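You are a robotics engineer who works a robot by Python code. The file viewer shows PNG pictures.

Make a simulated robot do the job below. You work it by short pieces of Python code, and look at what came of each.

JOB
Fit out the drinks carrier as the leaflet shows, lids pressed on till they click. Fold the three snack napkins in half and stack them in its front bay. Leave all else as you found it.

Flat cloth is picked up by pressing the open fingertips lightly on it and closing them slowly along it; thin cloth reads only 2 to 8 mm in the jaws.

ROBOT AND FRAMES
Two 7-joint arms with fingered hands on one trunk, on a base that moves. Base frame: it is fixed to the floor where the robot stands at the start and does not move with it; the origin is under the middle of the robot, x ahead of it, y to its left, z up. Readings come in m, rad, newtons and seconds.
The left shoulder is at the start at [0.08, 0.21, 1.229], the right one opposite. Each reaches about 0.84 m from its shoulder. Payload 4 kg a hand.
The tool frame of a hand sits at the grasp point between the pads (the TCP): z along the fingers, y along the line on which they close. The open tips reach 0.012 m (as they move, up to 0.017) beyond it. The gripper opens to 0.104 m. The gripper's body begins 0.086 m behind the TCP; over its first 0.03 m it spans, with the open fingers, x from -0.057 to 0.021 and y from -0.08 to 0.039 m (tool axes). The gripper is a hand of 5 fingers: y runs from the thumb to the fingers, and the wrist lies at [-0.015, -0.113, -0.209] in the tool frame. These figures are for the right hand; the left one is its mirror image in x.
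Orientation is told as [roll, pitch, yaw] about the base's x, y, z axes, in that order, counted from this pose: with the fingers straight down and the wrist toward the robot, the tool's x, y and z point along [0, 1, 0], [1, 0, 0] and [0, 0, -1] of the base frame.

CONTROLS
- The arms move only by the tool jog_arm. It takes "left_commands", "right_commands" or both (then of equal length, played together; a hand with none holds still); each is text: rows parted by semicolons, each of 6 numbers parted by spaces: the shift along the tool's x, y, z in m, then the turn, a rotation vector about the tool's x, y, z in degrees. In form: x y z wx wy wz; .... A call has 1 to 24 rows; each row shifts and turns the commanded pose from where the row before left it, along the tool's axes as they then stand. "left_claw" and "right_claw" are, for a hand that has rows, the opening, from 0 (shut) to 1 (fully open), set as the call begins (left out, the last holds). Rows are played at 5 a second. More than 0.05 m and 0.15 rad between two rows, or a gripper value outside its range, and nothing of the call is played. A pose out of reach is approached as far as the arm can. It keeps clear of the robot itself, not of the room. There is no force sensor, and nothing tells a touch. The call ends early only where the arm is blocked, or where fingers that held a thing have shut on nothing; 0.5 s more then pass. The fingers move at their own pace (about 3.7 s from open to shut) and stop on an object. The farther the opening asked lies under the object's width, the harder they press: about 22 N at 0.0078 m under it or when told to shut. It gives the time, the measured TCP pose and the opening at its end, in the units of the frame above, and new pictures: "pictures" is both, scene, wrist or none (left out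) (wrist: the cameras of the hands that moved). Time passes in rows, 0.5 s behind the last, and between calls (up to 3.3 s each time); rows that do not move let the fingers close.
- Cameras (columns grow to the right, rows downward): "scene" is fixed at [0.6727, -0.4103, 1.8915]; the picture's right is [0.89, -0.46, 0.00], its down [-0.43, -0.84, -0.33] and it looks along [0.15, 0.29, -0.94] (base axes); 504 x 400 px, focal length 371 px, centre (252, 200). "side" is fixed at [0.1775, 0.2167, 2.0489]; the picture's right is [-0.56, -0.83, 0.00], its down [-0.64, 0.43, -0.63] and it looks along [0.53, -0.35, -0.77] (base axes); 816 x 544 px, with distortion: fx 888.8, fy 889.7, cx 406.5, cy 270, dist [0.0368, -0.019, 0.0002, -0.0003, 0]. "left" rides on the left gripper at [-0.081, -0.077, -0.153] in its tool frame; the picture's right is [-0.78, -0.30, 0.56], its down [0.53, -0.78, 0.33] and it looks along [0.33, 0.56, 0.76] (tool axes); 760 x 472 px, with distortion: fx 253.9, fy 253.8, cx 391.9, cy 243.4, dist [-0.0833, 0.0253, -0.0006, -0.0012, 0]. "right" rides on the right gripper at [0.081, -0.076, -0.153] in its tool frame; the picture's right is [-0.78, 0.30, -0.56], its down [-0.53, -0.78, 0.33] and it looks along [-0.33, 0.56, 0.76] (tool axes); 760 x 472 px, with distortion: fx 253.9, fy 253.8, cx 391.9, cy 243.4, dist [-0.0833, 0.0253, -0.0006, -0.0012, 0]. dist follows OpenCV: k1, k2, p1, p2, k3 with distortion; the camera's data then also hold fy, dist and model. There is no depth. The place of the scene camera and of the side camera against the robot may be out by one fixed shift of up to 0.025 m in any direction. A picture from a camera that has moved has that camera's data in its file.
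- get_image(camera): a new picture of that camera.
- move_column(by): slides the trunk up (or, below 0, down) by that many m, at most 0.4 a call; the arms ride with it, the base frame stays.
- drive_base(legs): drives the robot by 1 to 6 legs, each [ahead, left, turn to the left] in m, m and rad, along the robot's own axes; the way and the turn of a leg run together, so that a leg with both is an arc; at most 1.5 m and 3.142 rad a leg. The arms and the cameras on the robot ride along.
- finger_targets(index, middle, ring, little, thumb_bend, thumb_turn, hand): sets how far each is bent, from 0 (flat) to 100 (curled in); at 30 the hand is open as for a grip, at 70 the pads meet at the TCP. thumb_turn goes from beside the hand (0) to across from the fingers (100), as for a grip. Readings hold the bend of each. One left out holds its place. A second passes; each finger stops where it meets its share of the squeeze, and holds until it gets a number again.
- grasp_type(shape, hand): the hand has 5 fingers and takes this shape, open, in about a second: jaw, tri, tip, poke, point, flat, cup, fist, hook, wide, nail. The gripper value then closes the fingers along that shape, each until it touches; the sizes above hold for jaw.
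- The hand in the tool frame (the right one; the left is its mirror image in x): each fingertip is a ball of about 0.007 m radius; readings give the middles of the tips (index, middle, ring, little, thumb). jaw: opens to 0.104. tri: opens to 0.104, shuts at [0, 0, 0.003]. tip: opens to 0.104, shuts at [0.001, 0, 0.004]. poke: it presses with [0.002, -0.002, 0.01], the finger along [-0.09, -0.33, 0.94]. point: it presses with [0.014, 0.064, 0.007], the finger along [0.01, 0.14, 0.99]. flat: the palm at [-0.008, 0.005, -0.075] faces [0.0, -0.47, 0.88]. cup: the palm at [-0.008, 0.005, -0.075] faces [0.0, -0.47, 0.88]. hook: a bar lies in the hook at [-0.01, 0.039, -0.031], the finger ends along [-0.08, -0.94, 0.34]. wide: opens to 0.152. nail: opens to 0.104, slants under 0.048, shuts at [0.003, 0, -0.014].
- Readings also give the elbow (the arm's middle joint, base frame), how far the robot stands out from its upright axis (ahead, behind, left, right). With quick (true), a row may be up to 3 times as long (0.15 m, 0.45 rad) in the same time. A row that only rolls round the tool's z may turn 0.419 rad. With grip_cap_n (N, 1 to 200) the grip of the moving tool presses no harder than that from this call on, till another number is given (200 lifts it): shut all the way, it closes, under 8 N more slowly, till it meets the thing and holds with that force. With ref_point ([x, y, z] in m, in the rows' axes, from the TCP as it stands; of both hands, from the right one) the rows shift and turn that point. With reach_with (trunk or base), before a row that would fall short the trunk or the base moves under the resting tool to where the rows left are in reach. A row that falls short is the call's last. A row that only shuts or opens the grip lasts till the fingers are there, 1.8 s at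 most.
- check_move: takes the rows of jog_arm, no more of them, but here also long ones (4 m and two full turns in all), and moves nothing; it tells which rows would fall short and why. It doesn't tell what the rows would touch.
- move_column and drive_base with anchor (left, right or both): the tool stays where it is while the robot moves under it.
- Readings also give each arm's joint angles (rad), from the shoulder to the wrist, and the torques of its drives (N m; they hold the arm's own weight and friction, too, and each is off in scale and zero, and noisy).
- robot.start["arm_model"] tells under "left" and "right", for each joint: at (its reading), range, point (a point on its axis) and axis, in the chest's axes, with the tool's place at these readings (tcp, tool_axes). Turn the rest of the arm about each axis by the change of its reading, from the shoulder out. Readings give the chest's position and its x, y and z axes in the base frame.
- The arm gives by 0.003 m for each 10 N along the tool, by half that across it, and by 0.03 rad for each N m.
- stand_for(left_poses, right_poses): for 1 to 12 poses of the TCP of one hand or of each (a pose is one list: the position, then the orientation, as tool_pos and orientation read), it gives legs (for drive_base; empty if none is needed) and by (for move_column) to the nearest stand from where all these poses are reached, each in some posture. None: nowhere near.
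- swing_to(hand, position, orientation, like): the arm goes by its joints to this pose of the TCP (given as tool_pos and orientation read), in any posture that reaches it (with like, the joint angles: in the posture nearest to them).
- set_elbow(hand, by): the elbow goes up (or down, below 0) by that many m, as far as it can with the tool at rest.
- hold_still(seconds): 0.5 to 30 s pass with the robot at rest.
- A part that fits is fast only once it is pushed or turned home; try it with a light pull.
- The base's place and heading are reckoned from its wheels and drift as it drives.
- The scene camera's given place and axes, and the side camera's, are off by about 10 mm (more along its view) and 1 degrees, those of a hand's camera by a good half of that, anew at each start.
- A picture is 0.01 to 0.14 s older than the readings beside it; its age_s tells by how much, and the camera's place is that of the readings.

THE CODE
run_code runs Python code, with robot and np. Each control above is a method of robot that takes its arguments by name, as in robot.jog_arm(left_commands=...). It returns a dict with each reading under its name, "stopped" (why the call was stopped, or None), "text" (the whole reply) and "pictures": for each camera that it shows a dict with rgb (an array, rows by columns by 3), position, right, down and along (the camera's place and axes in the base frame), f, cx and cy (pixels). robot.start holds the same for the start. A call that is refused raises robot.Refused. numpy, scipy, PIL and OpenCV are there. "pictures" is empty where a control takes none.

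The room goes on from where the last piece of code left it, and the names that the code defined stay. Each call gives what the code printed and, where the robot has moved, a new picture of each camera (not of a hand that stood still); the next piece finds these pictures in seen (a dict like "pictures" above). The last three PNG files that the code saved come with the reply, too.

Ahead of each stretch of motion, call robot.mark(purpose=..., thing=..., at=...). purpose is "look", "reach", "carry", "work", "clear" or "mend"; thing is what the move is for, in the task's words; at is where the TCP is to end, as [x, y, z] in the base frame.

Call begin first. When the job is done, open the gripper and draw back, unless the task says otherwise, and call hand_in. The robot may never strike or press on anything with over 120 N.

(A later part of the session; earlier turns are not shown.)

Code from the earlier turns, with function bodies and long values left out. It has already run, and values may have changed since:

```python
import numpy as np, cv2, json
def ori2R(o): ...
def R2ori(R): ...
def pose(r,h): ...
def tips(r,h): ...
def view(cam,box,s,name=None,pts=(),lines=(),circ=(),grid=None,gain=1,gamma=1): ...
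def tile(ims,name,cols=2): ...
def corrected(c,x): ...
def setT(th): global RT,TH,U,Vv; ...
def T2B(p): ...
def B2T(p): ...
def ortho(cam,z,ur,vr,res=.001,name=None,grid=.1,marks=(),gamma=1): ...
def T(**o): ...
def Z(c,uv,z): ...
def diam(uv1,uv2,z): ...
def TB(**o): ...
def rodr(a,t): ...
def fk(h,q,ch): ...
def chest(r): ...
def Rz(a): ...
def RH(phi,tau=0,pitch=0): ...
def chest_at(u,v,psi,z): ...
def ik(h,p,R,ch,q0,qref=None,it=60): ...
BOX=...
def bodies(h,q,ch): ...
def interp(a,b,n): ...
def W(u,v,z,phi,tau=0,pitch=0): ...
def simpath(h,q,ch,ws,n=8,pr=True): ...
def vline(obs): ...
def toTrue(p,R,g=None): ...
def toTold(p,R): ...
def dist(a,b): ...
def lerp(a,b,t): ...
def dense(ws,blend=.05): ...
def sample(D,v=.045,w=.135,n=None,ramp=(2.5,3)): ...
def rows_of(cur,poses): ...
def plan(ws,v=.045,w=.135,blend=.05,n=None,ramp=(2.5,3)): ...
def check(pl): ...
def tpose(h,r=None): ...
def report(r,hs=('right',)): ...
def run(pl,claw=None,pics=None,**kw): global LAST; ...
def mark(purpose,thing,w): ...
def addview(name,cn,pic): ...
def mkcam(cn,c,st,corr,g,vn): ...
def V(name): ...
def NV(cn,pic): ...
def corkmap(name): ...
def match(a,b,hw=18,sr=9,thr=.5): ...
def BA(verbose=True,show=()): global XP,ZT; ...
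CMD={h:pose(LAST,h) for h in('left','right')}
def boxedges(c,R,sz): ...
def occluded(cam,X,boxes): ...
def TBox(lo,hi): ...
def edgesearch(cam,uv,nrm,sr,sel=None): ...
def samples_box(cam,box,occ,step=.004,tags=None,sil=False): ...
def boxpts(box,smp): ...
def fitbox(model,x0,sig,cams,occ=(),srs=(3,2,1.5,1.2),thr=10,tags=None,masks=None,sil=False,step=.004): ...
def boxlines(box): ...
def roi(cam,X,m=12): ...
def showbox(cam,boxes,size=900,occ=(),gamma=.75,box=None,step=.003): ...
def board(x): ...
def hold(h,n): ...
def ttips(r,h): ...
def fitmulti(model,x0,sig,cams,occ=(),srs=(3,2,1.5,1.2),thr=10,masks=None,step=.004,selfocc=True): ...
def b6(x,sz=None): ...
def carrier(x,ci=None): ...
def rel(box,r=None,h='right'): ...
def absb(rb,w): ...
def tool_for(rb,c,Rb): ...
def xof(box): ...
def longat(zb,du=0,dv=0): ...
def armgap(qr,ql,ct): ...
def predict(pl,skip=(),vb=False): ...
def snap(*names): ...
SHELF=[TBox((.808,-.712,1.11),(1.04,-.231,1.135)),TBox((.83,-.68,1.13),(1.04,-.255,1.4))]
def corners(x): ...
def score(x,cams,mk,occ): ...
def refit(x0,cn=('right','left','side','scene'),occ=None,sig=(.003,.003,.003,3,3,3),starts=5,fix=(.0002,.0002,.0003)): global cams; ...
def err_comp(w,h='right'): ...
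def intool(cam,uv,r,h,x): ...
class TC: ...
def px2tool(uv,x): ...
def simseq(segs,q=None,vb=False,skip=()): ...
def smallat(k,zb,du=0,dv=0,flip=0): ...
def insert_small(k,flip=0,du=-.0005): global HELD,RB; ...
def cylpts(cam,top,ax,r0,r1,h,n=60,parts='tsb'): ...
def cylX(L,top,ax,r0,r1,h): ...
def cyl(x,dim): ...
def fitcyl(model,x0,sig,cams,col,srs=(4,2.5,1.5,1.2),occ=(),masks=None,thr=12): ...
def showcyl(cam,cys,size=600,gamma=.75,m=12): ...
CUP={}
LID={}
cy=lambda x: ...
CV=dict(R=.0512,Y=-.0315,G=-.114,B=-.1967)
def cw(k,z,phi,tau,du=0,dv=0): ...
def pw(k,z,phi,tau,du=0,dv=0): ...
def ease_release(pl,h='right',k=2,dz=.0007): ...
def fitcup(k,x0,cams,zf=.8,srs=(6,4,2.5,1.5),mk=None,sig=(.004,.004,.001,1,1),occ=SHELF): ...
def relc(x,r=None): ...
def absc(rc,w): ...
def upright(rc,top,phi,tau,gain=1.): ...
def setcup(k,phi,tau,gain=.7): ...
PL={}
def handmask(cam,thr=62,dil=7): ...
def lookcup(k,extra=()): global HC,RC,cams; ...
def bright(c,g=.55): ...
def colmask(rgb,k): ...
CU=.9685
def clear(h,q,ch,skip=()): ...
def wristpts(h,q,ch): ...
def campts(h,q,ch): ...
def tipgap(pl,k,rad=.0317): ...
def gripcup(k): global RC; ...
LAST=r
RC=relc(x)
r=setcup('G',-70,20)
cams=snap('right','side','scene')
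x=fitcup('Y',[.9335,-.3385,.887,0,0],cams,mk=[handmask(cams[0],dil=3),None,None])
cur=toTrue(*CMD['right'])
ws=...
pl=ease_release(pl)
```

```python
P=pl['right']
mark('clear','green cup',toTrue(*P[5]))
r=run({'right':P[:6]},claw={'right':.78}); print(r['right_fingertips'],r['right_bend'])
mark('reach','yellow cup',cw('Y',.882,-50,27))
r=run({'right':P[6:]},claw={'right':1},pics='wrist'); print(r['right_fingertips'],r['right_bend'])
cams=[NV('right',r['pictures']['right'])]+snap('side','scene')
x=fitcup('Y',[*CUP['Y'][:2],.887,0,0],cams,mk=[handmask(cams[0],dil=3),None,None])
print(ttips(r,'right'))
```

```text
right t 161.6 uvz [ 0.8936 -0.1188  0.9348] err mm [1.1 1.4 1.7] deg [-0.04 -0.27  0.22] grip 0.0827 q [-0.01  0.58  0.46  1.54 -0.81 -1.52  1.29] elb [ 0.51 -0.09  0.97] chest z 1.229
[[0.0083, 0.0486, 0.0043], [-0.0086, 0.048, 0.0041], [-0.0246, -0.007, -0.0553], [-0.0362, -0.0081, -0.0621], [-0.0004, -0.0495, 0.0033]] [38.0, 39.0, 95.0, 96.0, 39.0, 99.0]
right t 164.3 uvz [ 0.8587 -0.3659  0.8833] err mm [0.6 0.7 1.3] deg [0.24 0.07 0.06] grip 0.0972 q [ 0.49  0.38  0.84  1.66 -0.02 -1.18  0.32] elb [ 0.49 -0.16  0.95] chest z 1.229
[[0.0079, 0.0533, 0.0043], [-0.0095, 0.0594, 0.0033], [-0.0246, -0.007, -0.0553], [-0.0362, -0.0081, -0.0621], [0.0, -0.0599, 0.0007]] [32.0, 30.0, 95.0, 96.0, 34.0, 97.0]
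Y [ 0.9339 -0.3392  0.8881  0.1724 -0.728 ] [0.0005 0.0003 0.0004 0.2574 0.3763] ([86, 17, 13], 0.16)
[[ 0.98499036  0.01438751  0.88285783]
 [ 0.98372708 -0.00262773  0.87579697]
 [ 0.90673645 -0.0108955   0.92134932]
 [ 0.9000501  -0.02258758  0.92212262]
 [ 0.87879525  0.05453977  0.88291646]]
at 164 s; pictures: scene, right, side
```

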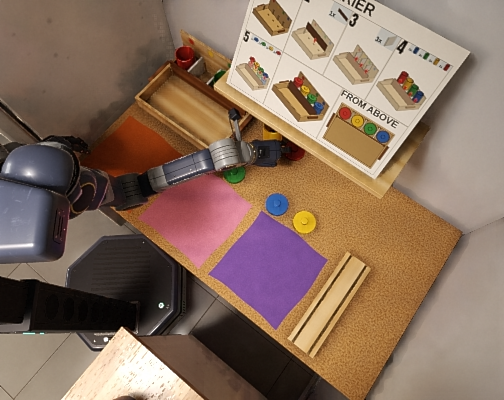

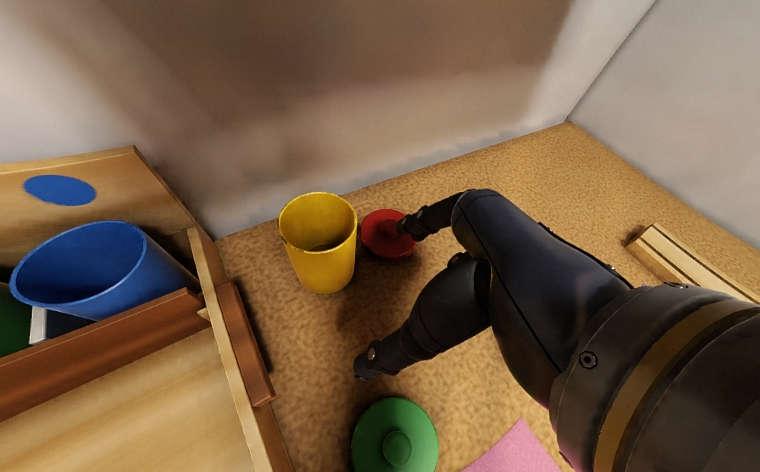

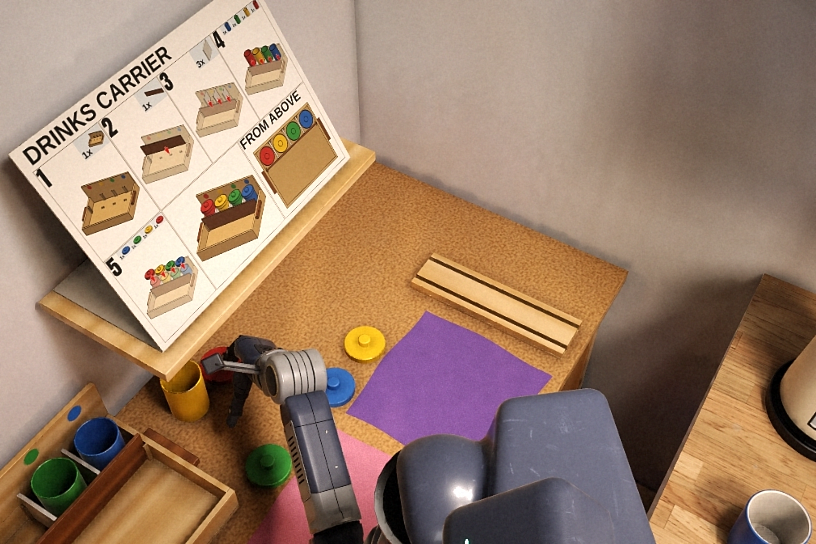

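```python
CUP['Y'][:2]=[.9336,-.339]
w=err_comp(cw('Y',.882,-50,27))
pl=plan({'right':[w]},v=.02,ramp=(2,3)); predict(pl)
r=run(pl,pics='wrist'); print(r['right_fingertips'],r['right_bend'])
cams=[NV('right',r['pictures']['right'])]+snap('side','scene')
x=fitcup('Y',[*CUP['Y'][:2],.887,0,0],cams,mk=[handmask(cams[0],dil=3),None,None])
print(B2T(ttips(r,'right'))-[*x[:2],0])
```

```text
right rows 7 ikerr 0.0 d 0.432 q [ 0.49  0.57  0.78  1.41 -0.2  -1.06  0.42] elb [ 0.54 -0.16  0.97] clear (0.017, 'wrist', 'shelf', 6)
arms gap (0.105, 'upper', 'cam', 0)
right t 166.8 uvz [ 0.9337 -0.3388  0.8819] err mm [0.6 1.  1.2] deg [ 0.02 -0.02  0.11] grip 0.0983 q [ 0.49  0.57  0.77  1.42 -0.19 -1.07  0.42] elb [ 0.54 -0.15  0.97] chest z 1.229
[[0.0089, 0.0583, 0.0031], [-0.0095, 0.0594, 0.0033], [-0.0246, -0.007, -0.0553], [-0.0362, -0.0081, -0.0621], [0.0, -0.0599, 0.0007]] [30.0, 30.0, 95.0, 96.0, 34.0, 97.0]
Y [ 0.9348 -0.3391  0.8871  0.188  -0.4185] [0.0006 0.0005 0.001  0.63   0.742 ] ([22, 1, 6], 0.11)
[[ 0.04355845 -0.03830007  0.88340002]
 [ 0.03180132 -0.0496672   0.87489306]
 [-0.04166466 -0.02444939  0.92003442]
 [-0.05264771 -0.03224265  0.9208392 ]
 [-0.0394096   0.04635762  0.88103631]]
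at 167 s; pictures: scene, right, side
```

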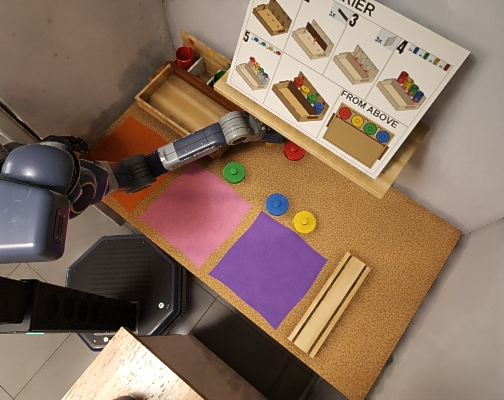

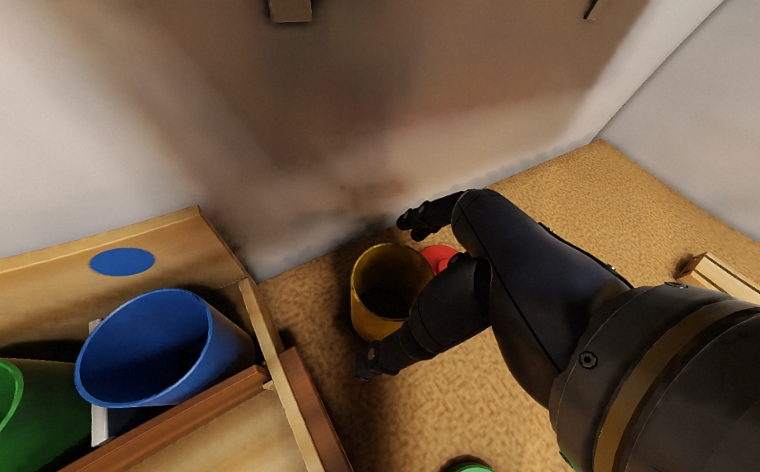

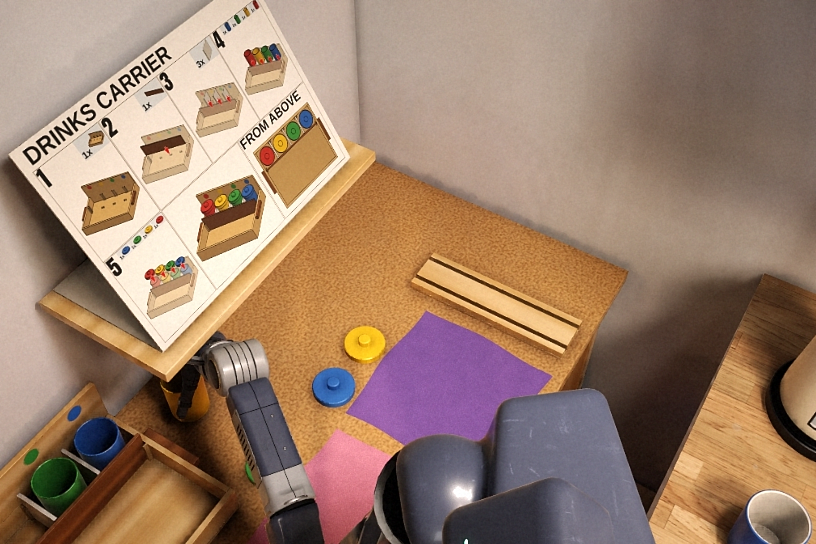

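```python
ok=gripcup('Y'); print(ok,LAST['right_bend'],LAST['right_grip_width'])
wab=upright(RC,[CU-.002,CV['Y'],.974],-70,27)
c0=tpose('right',LAST)[0]
ws=[W(.925,-.340,.886,-50,27),W(.828,-.348,.889,-50,27),W(.80,-.345,.93,-50,27),W(.77,-.31,.96,-50,27),W(.77,-.12,.98,-55,27),wab]
pl=plan({'right':ws},v=.036,blend=[.004,.012,.02,.03,.08]); predict(pl,skip=('cups',),vb=True)
for p in pl['right']: print(np.round(absc(RC,toTrue(*p)),3))
```

```text
right t 169.6 uvz [ 0.9335 -0.339   0.882 ] err mm [0.5 0.7 1.3] deg [-0.02 -0.06  0.11] grip 0.0574 q [ 0.49  0.57  0.77  1.42 -0.19 -1.07  0.42] elb [ 0.54 -0.15  0.97] chest z 1.229
[[0.0085, 0.0372, 0.0036], [-0.009, 0.0362, 0.0044], [-0.025, -0.0071, -0.0632], [-0.0353, -0.0074, -0.0684], [-0.0003, -0.0361, 0.0031]]
Y [ 0.9345 -0.3381  0.887  -0.0302 -0.0545] [0.0004 0.0004 0.0005 0.5535 0.8384] ([23, 4, 1], 0.1)
(array([ 0.00341997, -0.00004468, -0.00389383]), array([ 0.45253574,  0.0039843 , -0.89173736]))
True [47.0, 47.0, 100.0, 100.0, 49.0, 100.0] 0.0574
0 [ 0.927 -0.34   0.884] [ 0.49  0.56  0.78  1.44 -0.19 -1.08  0.42] [ 0.54 -0.16  0.97] (0.016, 'cam', 'shelf')
1 [ 0.907 -0.341  0.887] [ 0.47  0.5   0.79  1.52 -0.15 -1.12  0.41] [ 0.52 -0.16  0.96] (0.014, 'cam', 'shelf')
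2 [ 0.873 -0.344  0.888] [ 0.44  0.4   0.82  1.65 -0.09 -1.17  0.4 ] [ 0.5  -0.16  0.95] (0.013, 'cam', 'shelf')
3 [ 0.839 -0.347  0.889] [ 0.41  0.3   0.85  1.76 -0.02 -1.2   0.41] [ 0.47 -0.17  0.94] (0.021, 'cam', 'shelf')
4 [ 0.814 -0.346  0.91 ] [ 0.41  0.26  0.86  1.88  0.01 -1.3   0.41] [ 0.45 -0.17  0.94] (0.034, 'cam', 'shelf')
5 [ 0.794 -0.337  0.936] [ 0.39  0.24  0.86  2.    0.01 -1.4   0.43] [ 0.45 -0.17  0.93] (0.046, 'cam', 'shelf')
6 [ 0.777 -0.314  0.954] [ 0.33  0.2   0.84  2.11 -0.02 -1.48  0.51] [ 0.44 -0.17  0.93] (0.063, 'cam', 'shelf')
7 [ 0.77  -0.282  0.963] [ 0.23  0.15  0.79  2.19 -0.1  -1.51  0.65] [ 0.42 -0.18  0.93] (0.072, 'cam', 'shelf')
8 [ 0.77  -0.248  0.967] [ 0.13  0.13  0.72  2.21 -0.21 -1.53  0.8 ] [ 0.41 -0.18  0.93] (0.074, 'palm', 'shelf')
9 [ 0.77  -0.214  0.97 ] [ 0.03  0.14  0.64  2.22 -0.34 -1.57  0.94] [ 0.41 -0.18  0.93] (0.072, 'palm', 'shelf')
10 [ 0.771 -0.18   0.974] [-0.05  0.17  0.57  2.2  -0.47 -1.62  1.05] [ 0.42 -0.17  0.93] (0.075, 'palm', 'shelf')
11 [ 0.78  -0.147  0.976] [-0.12  0.24  0.51  2.13 -0.59 -1.66  1.14] [ 0.43 -0.16  0.93] (0.081, 'elbow', 'table')
12 [ 0.799 -0.118  0.977] [-0.16  0.33  0.46  2.02 -0.69 -1.66  1.22] [ 0.44 -0.13  0.94] (0.087, 'elbow', 'table')
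13 [ 0.825 -0.096  0.977] [-0.16  0.44  0.44  1.88 -0.76 -1.64  1.28] [ 0.46 -0.11  0.95] (0.096, 'elbow', 'table')
14 [ 0.856 -0.081  0.975] [-0.14  0.54  0.44  1.73 -0.82 -1.61  1.34] [ 0.48 -0.09  0.96] (0.107, 'palm', 'shelf')
15 [ 0.887 -0.067  0.973] [-0.11  0.64  0.43  1.56 -0.87 -1.57  1.41] [ 0.51 -0.08  0.98] (0.122, 'elbow', 'table')
16 [ 0.918 -0.053  0.972] [-0.08  0.74  0.42  1.38 -0.91 -1.53  1.49] [ 0.53 -0.06  1.  ] (0.131, 'cam', 'wall')
17 [ 0.944 -0.041  0.97 ] [-0.05  0.83  0.41  1.21 -0.95 -1.49  1.57] [ 0.55 -0.05  1.01] (0.102, 'cam', 'wall')
18 [ 0.96  -0.034  0.969] [-0.03  0.89  0.4   1.1  -0.98 -1.47  1.62] [ 0.56 -0.05  1.03] (0.085, 'cam', 'wall')
19 [ 0.965 -0.032  0.969] [-0.02  0.91  0.4   1.07 -0.98 -1.47  1.64] [ 0.56 -0.05  1.03] (0.079, 'cam', 'wall')
right rows 20 ikerr 0.0 d 0.496 q [-0.02  0.91  0.4   1.07 -0.98 -1.47  1.64] elb [ 0.56 -0.05  1.03] clear (0.013, 'cam', 'shelf', 2)
arms gap (0.053, 'elbow', 'cam', 14)
[ 0.928 -0.339  0.889  0.164  0.055]
[ 0.908 -0.341  0.892  0.235  0.075]
[ 0.874 -0.343  0.893  0.235  0.075]
[ 0.84  -0.346  0.894  0.235  0.075]
[ 0.815 -0.346  0.915  0.235  0.075]
[ 0.795 -0.336  0.941  0.235  0.075]
[ 0.777 -0.313  0.959  0.235  0.075]
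[ 0.771 -0.281  0.968  0.236  0.072]
[ 0.771 -0.247  0.972  0.237  0.069]
[ 0.771 -0.213  0.975  0.238  0.065]
[ 0.772 -0.179  0.979  0.237  0.061]
[ 0.781 -0.146  0.981  0.228  0.054]
[ 0.8   -0.117  0.982  0.206  0.044]
[ 0.826 -0.096  0.982  0.174  0.033]
[ 0.857 -0.081  0.98   0.136  0.023]
[ 0.888 -0.067  0.978  0.098  0.014]
[ 0.92  -0.053  0.977  0.059  0.007]
[ 0.946 -0.041  0.975  0.026  0.003]
[ 0.961 -0.034  0.974  0.007  0.001]
[ 0.967 -0.031  0.974  0.    -0.   ]
at 170 s; pictures: scene, right, side
```

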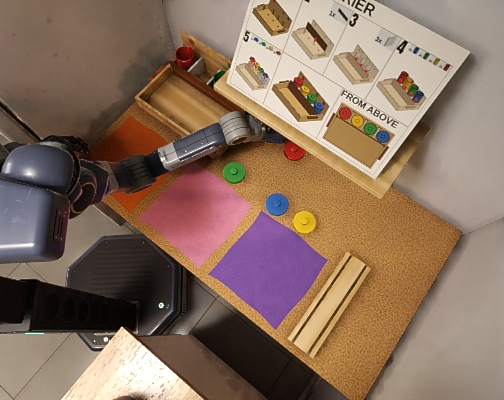

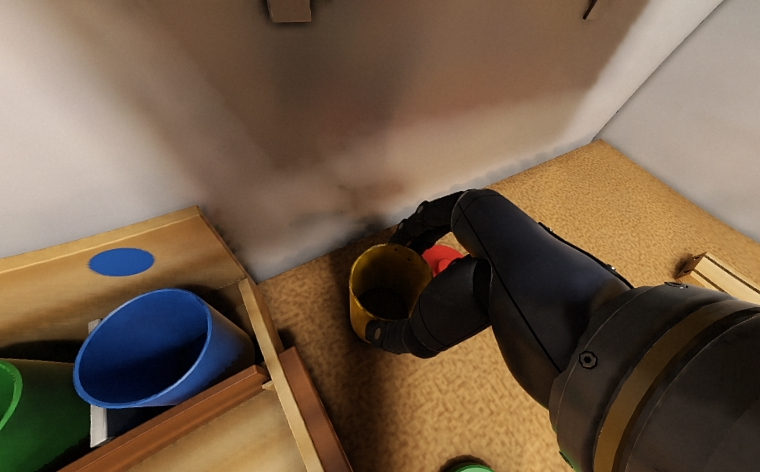

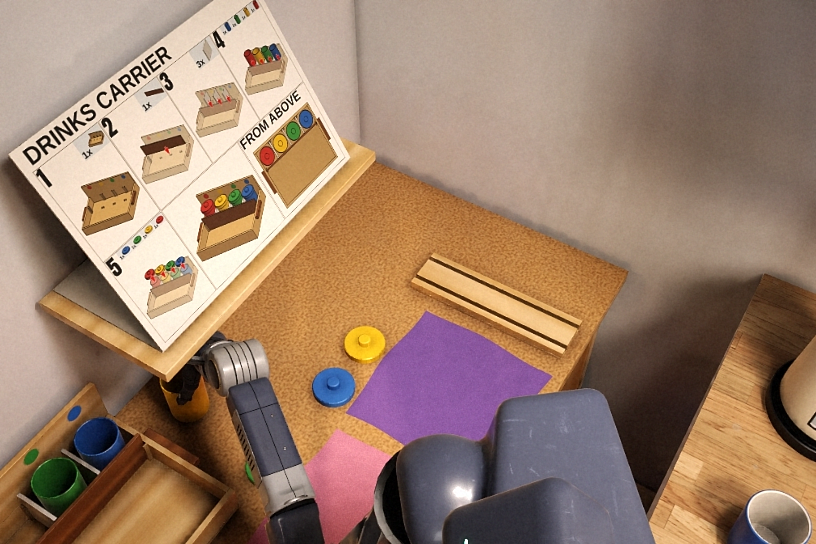

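```python
mark('carry','yellow cup',upright(RC,[CU,CV['Y'],.8953],-70,27))
r=run(pl,pics='wrist'); print(r['right_fingertips'],r['right_bend'])
lookcup('Y')
```

```text
right t 174.1 uvz [ 0.9658 -0.031   0.9715] err mm [0.5 1.  2.5] deg [0.22 0.06 0.  ] grip 0.0572 q [-0.02  0.91  0.4   1.09 -0.98 -1.48  1.63] elb [ 0.56 -0.04  1.03] chest z 1.2285
[[0.0085, 0.0372, 0.0036], [-0.0096, 0.037, 0.0043], [-0.0254, -0.0049, -0.0651], [-0.0374, -0.0041, -0.0705], [0.0003, -0.0344, 0.0027]] [47.0, 47.0, 100.0, 100.0, 49.0, 100.0]
Y [ 0.9674 -0.0314  0.9775  0.9918  0.592 ] [0.0003 0.0004 0.0003 0.5802 0.4575] ([29, 10, 5, 29], 0.1)
at 174 s; pictures: scene, right, side, c.png
```

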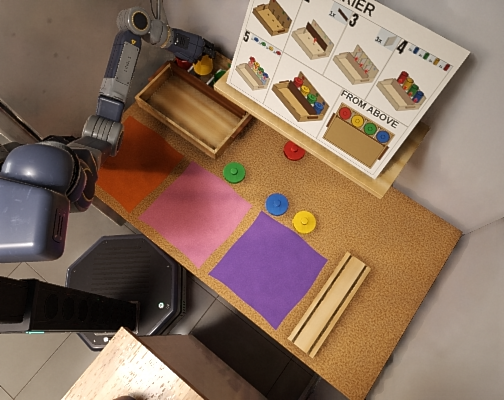

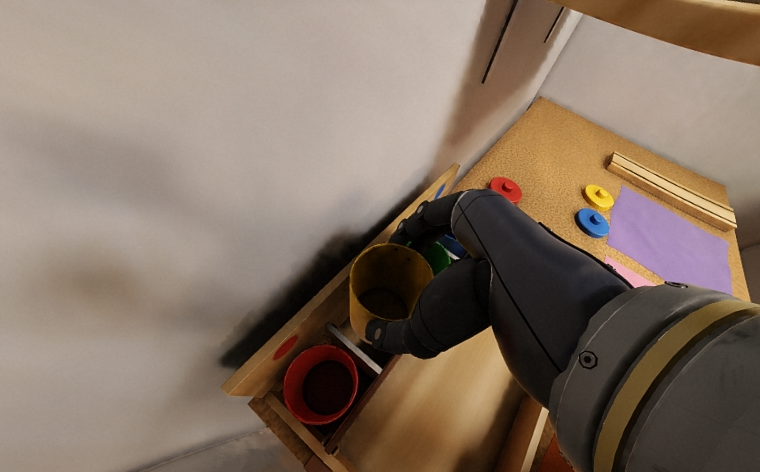

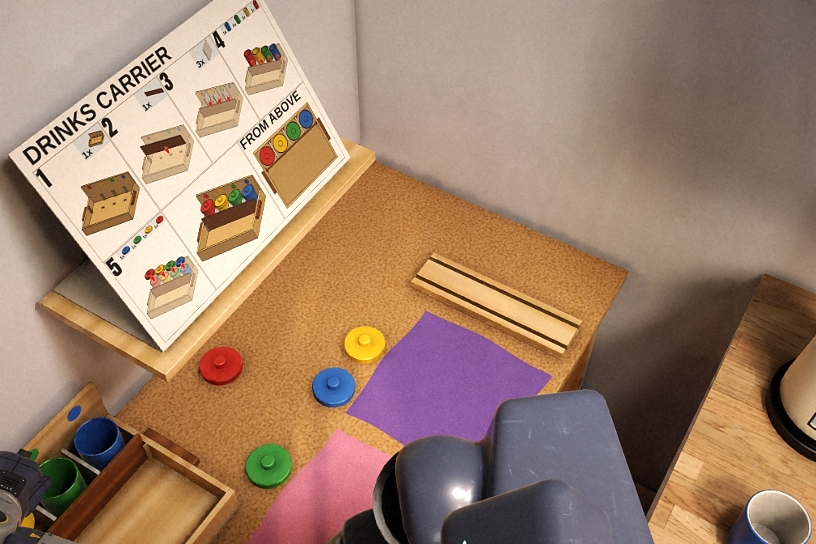

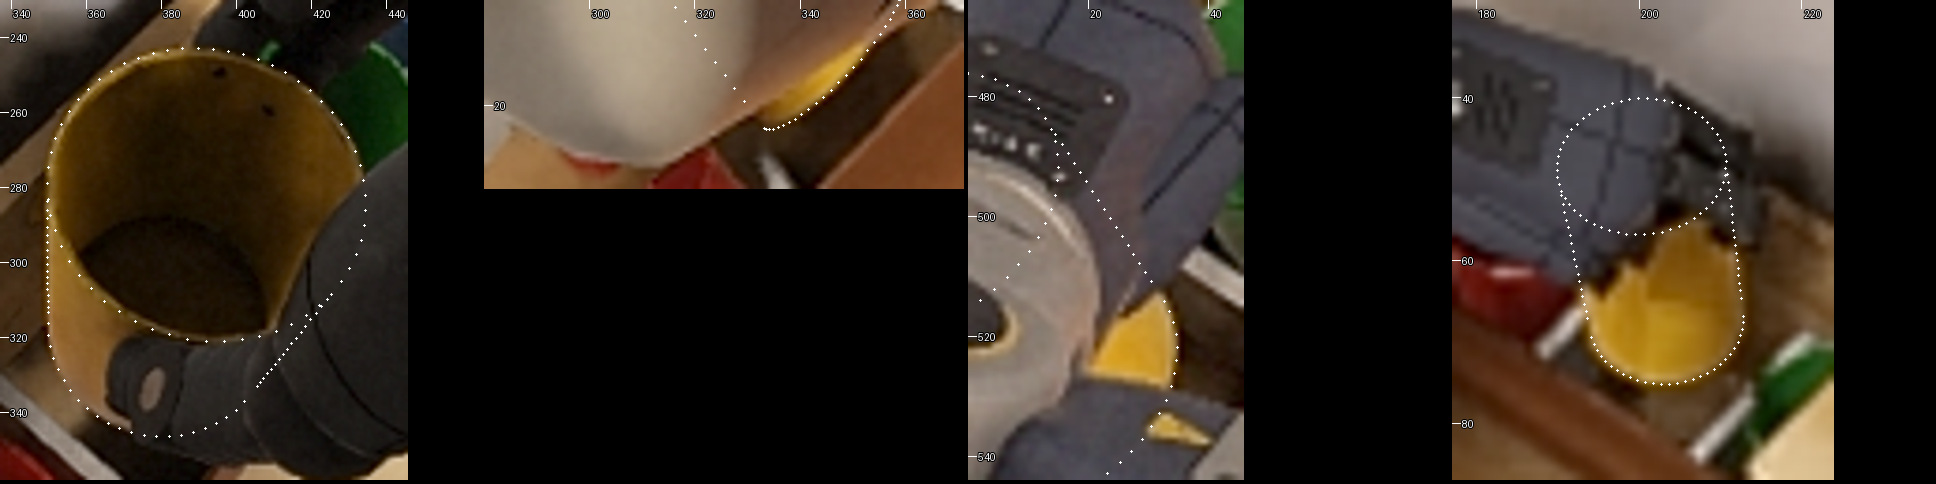

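```python
r=setcup('Y',-70,27)
PL['Y']=absc(RC,toTrue(*pose(LAST,'right')))
print(B2T(ttips(r,'right')))
```

```text
right rows 10 ikerr 0.0 d 0.517 q [-0.01  0.8   0.41  0.94 -0.99 -1.31  1.81] elb [ 0.55 -0.06  1.01] clear (0.072, 'palm', 'back', 8)
arms gap (0.073, 'elbow', 'palm', 3)
right t 176.4 uvz [ 0.9667 -0.031   0.8896] err mm [0.3 1.2 2.8] deg [ 0.15 -0.09 -0.1 ] grip 0.0572 q [-0.01  0.8   0.4   0.96 -0.99 -1.32  1.8 ] elb [ 0.55 -0.06  1.01] chest z 1.2285
[[0.0085, 0.0372, 0.0036], [-0.0096, 0.037, 0.0043], [-0.0254, -0.0049, -0.0651], [-0.0374, -0.0041, -0.0705], [0.0003, -0.0344, 0.0027]] cup [ 0.9682 -0.0313  0.8956  0.2284  0.0087]
[[ 0.98804457 -0.06279193  0.89088101]
 [ 0.97318994 -0.06810486  0.88197862]
 [ 0.91558182 -0.04346732  0.93579224]
 [ 0.90350038 -0.04870049  0.93511925]
 [ 0.95646087  0.0018634   0.88678602]]
at 176 s; pictures: scene, right, side
```

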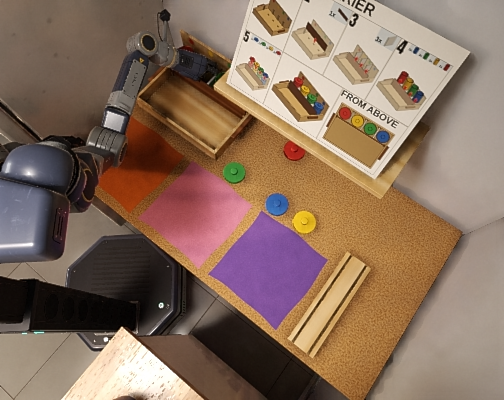

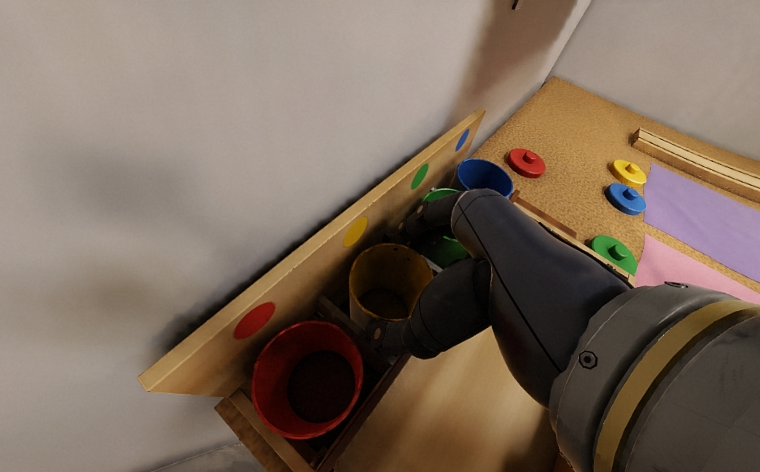

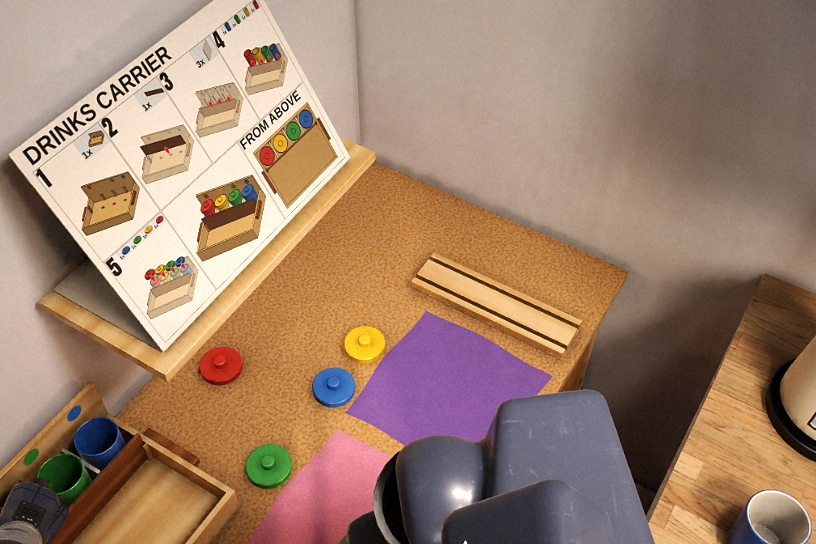

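```python
BOX.pop('cups',None)
def lw(k,z,phi,tau=0,du=0,dv=0): return W(LID[k][0]+du,LID[k][1]+dv,z,phi,tau)
cur=toTrue(*CMD['right'])
PH={'G':-40,'B':-45,'Y':-30,'R':10}
segs=[('toG',[(cur[0]+[0,0,.04],cur[1]),W(.86,-.09,.935,-55,18),W(.76,-.24,.92,-35,5),lw('G',.87,-30),lw('G',.8225,-30)],[.02,.04,.05,.01]),
('G->',[lw('G',.89,-30),W(.79,-.19,.925,-35),W(.88,-.12,.93,-40),pw('G',.93,-40,0),pw('G',.90,-40,0)],[.04,.04,.04,.005]),
('toB',[pw('G',.93,-40,0),W(.80,-.14,.925,-40),W(.755,-.30,.90,-40),lw('B',.86,-40),lw('B',.8225,-40)],[.01,.06,.05,.01]),
('B->',[lw('B',.87,-40),W(.755,-.30,.91,-40),W(.80,-.19,.925,-45),pw('B',.93,-45,0),pw('B',.90,-45,0)],[.03,.05,.05,.005]),
('toY',[pw('B',.93,-45,0),W(.80,-.19,.925,-45),W(.755,-.30,.90,-45),lw('Y',.86,-45),lw('Y',.8225,-45)],[.01,.06,.05,.01]),
('Y->',[lw('Y',.87,-45),W(.755,-.30,.91,-40),W(.80,-.12,.925,-35),pw('Y',.93,-30,0),pw('Y',.90,-30,0)],[.03,.05,.05,.005]),
('toR',[pw('Y',.93,-30,0),W(.80,-.12,.925,-30),W(.765,-.28,.89,-30),W(.80,-.38,.845,-30),lw('R',.84,-30),lw('R',.8225,-30)],[.01,.06,.05,.04,.005]),
('R->',[lw('R',.835,-30),W(.80,-.39,.84,-30),W(.75,-.31,.90,-25),W(.78,-.08,.925,-10),pw('R',.93,0,0),pw('R',.90,0,0)],[.005,.04,.04,.06,.005])]
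simseq(segs)
```

```text
toG 14 err 0.0 d 0.33 q [ 0.27  0.01  0.71  1.85 -0.16 -1.23  0.24] max6 1.6 elb [ 0.38 -0.19  0.93] (0.064, 'palm', 'shelf', 7) (0.06, 'upper', 'cam', 3)
G-> 13 err 0.0 d 0.511 q [ 0.19  0.88  0.43  0.98 -0.81 -1.36  0.84] max6 1.65 elb [ 0.59 -0.09  1.02] (0.055, 'palm', 'wall', 10) (0.072, 'upper', 'cam', 6)
toB 16 err 0.0 d 0.396 q [ 0.72  0.38  0.91  1.57 -0.13 -1.17 -0.28] max6 1.68 elb [ 0.5  -0.19  0.95] (0.055, 'palm', 'wall', 0) (0.067, 'upper', 'cam', 4)
B-> 15 err 0.0 d 0.5 q [ 0.28  0.86  0.54  1.04 -0.84 -1.32  0.73] max6 1.65 elb [ 0.59 -0.1   1.02] (0.038, 'link', 'shelf', 12) (0.071, 'upper', 'cam', 8)
toY 17 err 0.0 d 0.46 q [ 1.02  0.64  0.92  1.27 -0.23 -1.09 -0.45] max6 1.65 elb [ 0.56 -0.24  0.98] (0.038, 'link', 'shelf', 1) (0.069, 'upper', 'cam', 4)
Y-> 19 err 0.0 d 0.525 q [ 0.06  0.94  0.49  0.88 -0.85 -1.29  0.81] max6 1.66 elb [ 0.58 -0.06  1.04] (0.055, 'palm', 'wall', 17) (0.052, 'elbow', 'cam', 12)
toR 18 err 0.0 d 0.511 q [ 0.71  0.8   0.83  0.98 -0.46 -0.95 -0.17] max6 1.61 elb [ 0.6  -0.19  1.01] (0.023, 'wrist', 'shelf', 14) (0.052, 'upper', 'cam', 4)
R-> 20 err 0.0 d 0.529 q [ 0.01  0.96  0.5   0.86 -0.61 -1.12  0.34] max6 1.59 elb [ 0.57 -0.05  1.04] (0.029, 'cam', 'cab', 17) (0.045, 'elbow', 'cam', 13)
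at 176 s; pictures: none, as the robot has not moved
```

```python
def lidm(x,rl=.0352,hl=.0115,rk=.01,hk=.0115):
    c=cyl(x,(rl,rl,hl)); k=(c[0]+c[1]*hk,c[1],rk,rk,hk); return [(c,'tsb'),(k,'k')]
def fitlid(k,x0,cams,mk=None,sig=(.004,.004,.001,1,1),occ=SHELF,srs=(6,4,2.5,1.5),knob=False):
    x,sd,q=fitcyl((lambda x:lidm(x)) if knob else (lambda x:lidm(x)[:1]),x0,sig,cams,k,occ=occ,srs=srs,masks=mk); print('lid',k,np.round(x,4),np.round(sd,4),q); return x
def showlid(c,x,size=480,**kw): return showcyl(c,[m[0] for m in lidm(x)],size=size,**kw)
cams=snap('right','side','scene'); mk=[handmask(cams[0],dil=3),None,None]
ims=[]
for k in 'GBYR':
    x=fitlid(k,[*LID[k][:2],.8115,0,0],cams,mk,sig=(.004,.004,.0005,.3,.3)); ims+=[showlid(c,x,size=300) for c in cams[:2]]
tile(ims,'c.png',cols=4)
```

```text
lid G [ 0.7578 -0.3178  0.8123 -0.0642  0.1308] [0.0002 0.0002 0.0002 0.2808 0.2846] ([35, 64, 64], 0.21)
lid B [ 0.7539 -0.4885  0.8121 -0.1007  0.11  ] [0.0002 0.0002 0.0003 0.2849 0.2879] ([38, 64, 64], 0.16)
lid Y [ 0.7575 -0.5879  0.8116 -0.0638  0.037 ] [0.0003 0.0003 0.0003 0.2766 0.2907] ([35, 60, 62], 0.26)
lid R [ 0.9388 -0.4242  0.8122 -0.0369  0.0625] [0.0002 0.0003 0.0002 0.2561 0.275 ] ([60, 64, 45], 0.2)
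at 176 s; pictures: c.png
```

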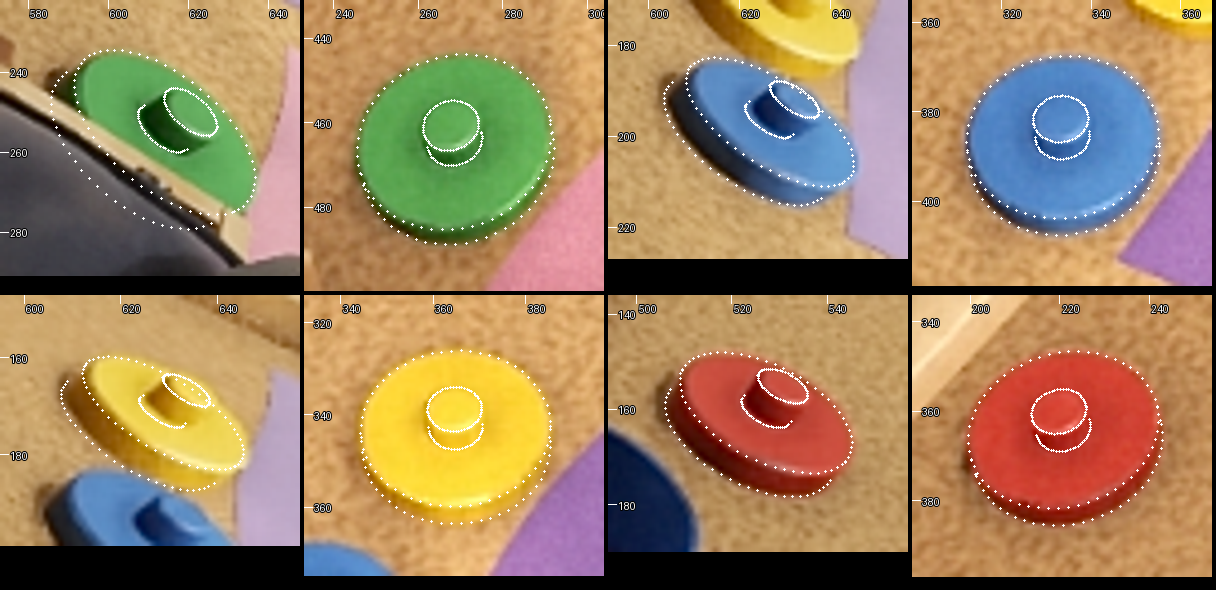

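```python
LID['G'][:2]=[.758,-.3179]; LID['B'][:2]=[.754,-.4886]; LID['Y'][:2]=[.7575,-.5877]; LID['R'][:2]=[.9392,-.4243]
cur=toTrue(*CMD['right'])
def off(w,d): return w[0]+T2B(np.array(d,float))-T2B(np.zeros(3)),w[1]
wg=off(lw('G',.824,-30),[-.0005,-.0007,-.0012])
ws=[(cur[0]+[0,0,.045],cur[1]),W(.86,-.09,.938,-55,18),W(.76,-.24,.92,-35,5),lw('G',.865,-30),wg]
pl=plan({'right':ws},v=.04,blend=[.02,.04,.05,.012],ramp=(2.5,4)); pl=ease_release(pl,k=2); predict(pl)
P=pl['right']; print([np.round(B2T(toTrue(*p)[0]),3).tolist() for p in P])
mark('clear','yellow cup',toTrue(*P[5]))
r=run({'right':P[:6]},claw={'right':.67}); print(r['right_fingertips'],r['right_bend'])
mark('reach','green lid',wg)
r=run({'right':P[6:]},claw={'right':.42},pics='wrist'); print(r['right_fingertips'],r['right_bend'])
cams=[NV('right',r['pictures']['right'])]+snap('side','scene','left')
x=fitlid('G',[*LID['G'][:2],.812,0,0],cams[:3],mk=[handmask(cams[0],dil=3),None,None],sig=(.003,.003,.0005,.3,.3))
print(B2T(ttips(r,'right'))-[*x[:2],0])
tile([showlid(c,x) for c in cams],'c.png',cols=4)
```

```text
right rows 17 ikerr 0.0 d 0.329 q [ 0.27  0.01  0.71  1.85 -0.16 -1.23  0.24] elb [ 0.38 -0.19  0.93] clear (0.063, 'palm', 'shelf', 9)
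arms gap (0.059, 'upper', 'cam', 6)
[[0.966, -0.032, 0.887], [0.966, -0.032, 0.888], [0.966, -0.032, 0.895], [0.966, -0.032, 0.919], [0.937, -0.048, 0.933], [0.902, -0.067, 0.936], [0.868, -0.089, 0.937], [0.841, -0.118, 0.935], [0.819, -0.151, 0.931], [0.797, -0.184, 0.927], [0.776, -0.217, 0.922], [0.763, -0.252, 0.909], [0.759, -0.286, 0.888], [0.758, -0.314, 0.867], [0.758, -0.318, 0.843], [0.758, -0.319, 0.828], [0.758, -0.319, 0.823]]
right t 179.3 uvz [ 0.902  -0.0663  0.9377] err mm [0.2 1.  2.2] deg [-0.11 -0.28  0.04] grip 0.0713 q [-0.07  0.64  0.42  1.44 -0.84 -1.51  1.36] elb [ 0.51 -0.08  0.98] chest z 1.2285
[[0.0095, 0.0414, 0.0037], [-0.0086, 0.0432, 0.0038], [-0.0249, -0.0077, -0.0547], [-0.0372, -0.0083, -0.0615], [-0.0004, -0.0431, 0.0026]] [43.0, 43.0, 95.0, 97.0, 43.0, 99.0]
right t 182.1 uvz [ 0.7575 -0.3175  0.8252] err mm [0.  1.1 2.4] deg [ 0.2  -0.11  0.17] grip 0.044 q [ 0.29  0.    0.69  1.86 -0.15 -1.23  0.24] elb [ 0.38 -0.19  0.93] chest z 1.2285
[[0.0094, 0.0273, 0.0042], [-0.0088, 0.0282, 0.0037], [-0.0249, -0.0077, -0.0547], [-0.0359, -0.0082, -0.0625], [0.0, -0.0299, 0.0029]] [53.0, 53.0, 95.0, 96.0, 53.0, 100.0]
lid G [ 0.7582 -0.3172  0.8116  0.0879  0.0259] [0.0003 0.0003 0.0004 0.2905 0.298 ] ([13, 13, 24], 0.24)
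[[ 0.02769435 -0.00570549  0.82103763]
 [ 0.01942048 -0.02194312  0.82146483]
 [-0.01984757 -0.0182536   0.87979996]
 [-0.0257688  -0.02757425  0.8875559 ]
 [-0.02660469  0.01459009  0.82230002]]
at 182 s; pictures: scene, right, side, c.png
```

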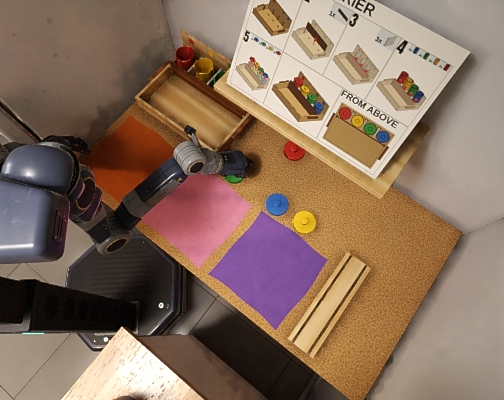

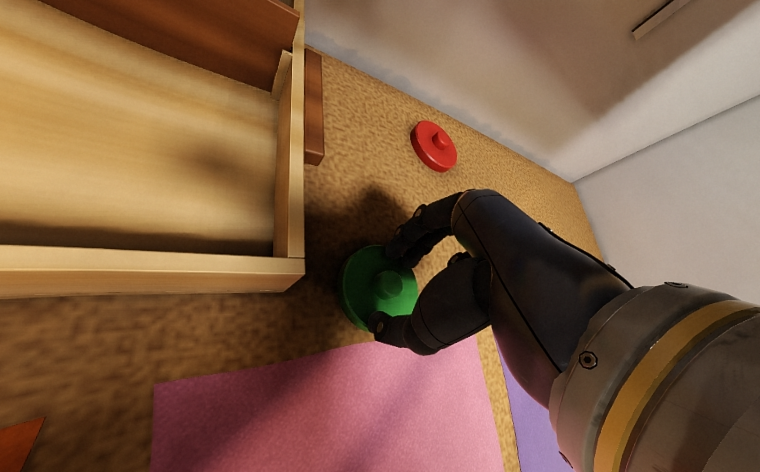

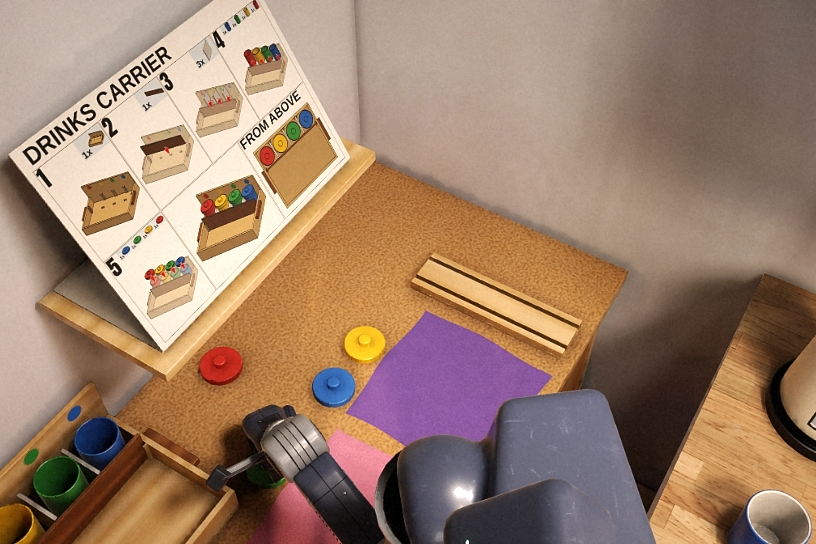

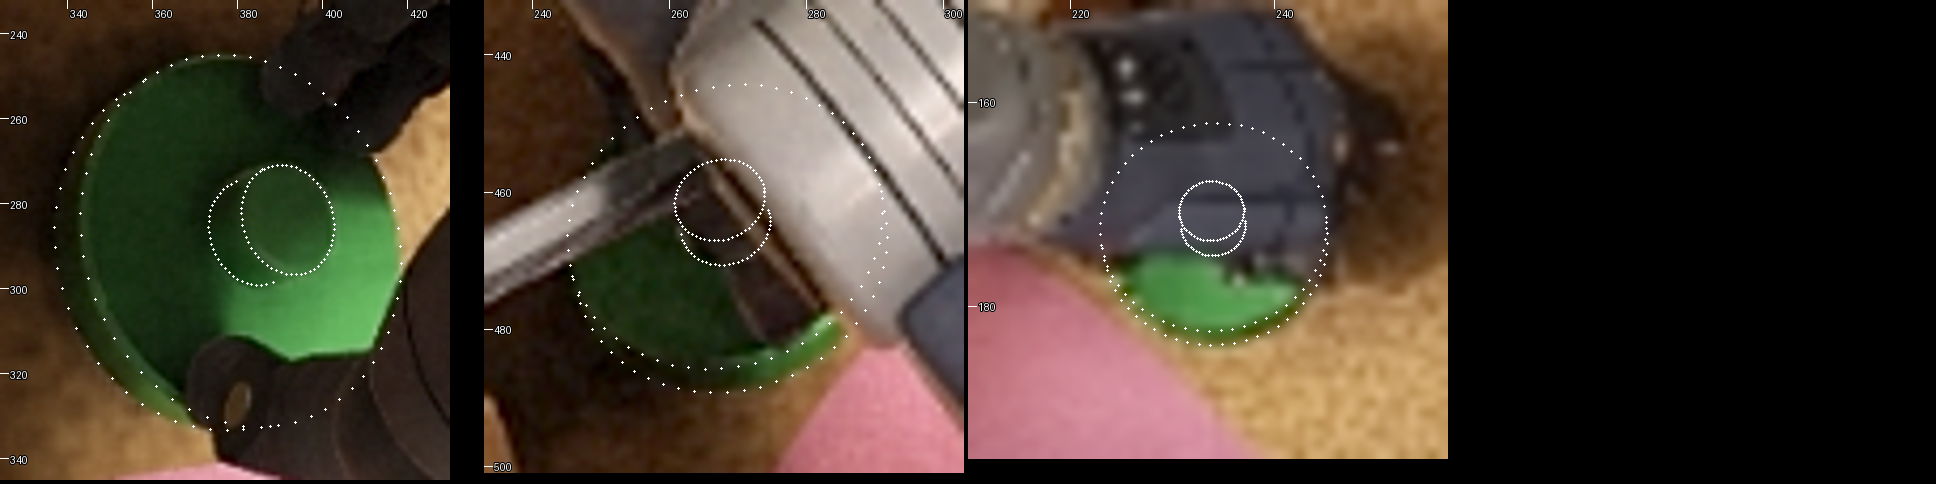

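```python
def griplid(k,dz=0,cap=10):
    global RC,cams,HL
    c=CMD['right']; t=(c[0]+[0,0,dz],c[1])
    r=run({'right':[t]*3},claw={'right':0},grip_cap_n=cap,pics='wrist'); print(r['right_fingertips'],r['right_bend'])
    cams=[NV('right',r['pictures']['right'])]+snap('side','scene')
    HL=fitlid(k,[*LID[k][:2],.812,0,0],cams,mk=[handmask(cams[0],dil=3),None,None],sig=(.003,.003,.0005,.5,.5)); RC=relc(HL); print(RC); print(B2T(ttips(r,'right'))[[0,1,4]]-[*HL[:2],0])
    tile([showlid(c,HL) for c in cams],'c.png',cols=3); return r
r=griplid('G',-.002)
```

```text
right t 183.2 uvz [ 0.7581 -0.3181  0.8246] err mm [0.6 0.5 3.8] deg [ 0.15 -0.09  0.05] grip 0.018 q [ 0.3   0.    0.69  1.86 -0.15 -1.23  0.24] elb [ 0.38 -0.19  0.93] chest z 1.2285
[[0.009, 0.0141, 0.0035], [-0.0094, 0.0164, 0.0046], [-0.0249, -0.0077, -0.0547], [-0.0359, -0.0082, -0.0625], [-0.0008, -0.0187, 0.0045]] [63.0, 62.0, 95.0, 96.0, 62.0, 100.0]
lid G [ 0.7583 -0.3175  0.8118  0.0889 -0.0198] [0.0002 0.0003 0.0004 0.4813 0.4875] ([15, 17, 24], 0.2)
(array([ 0.00053546, -0.00014114,  0.01279561]), array([ 0.00148319,  0.00047594, -0.99999879]))
[[ 0.01655132  0.00020125  0.82112702]
 [ 0.00936086 -0.01688743  0.81997182]
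 [-0.01676019  0.00808565  0.82009762]]
at 183 s; pictures: scene, right, side, c.png
```

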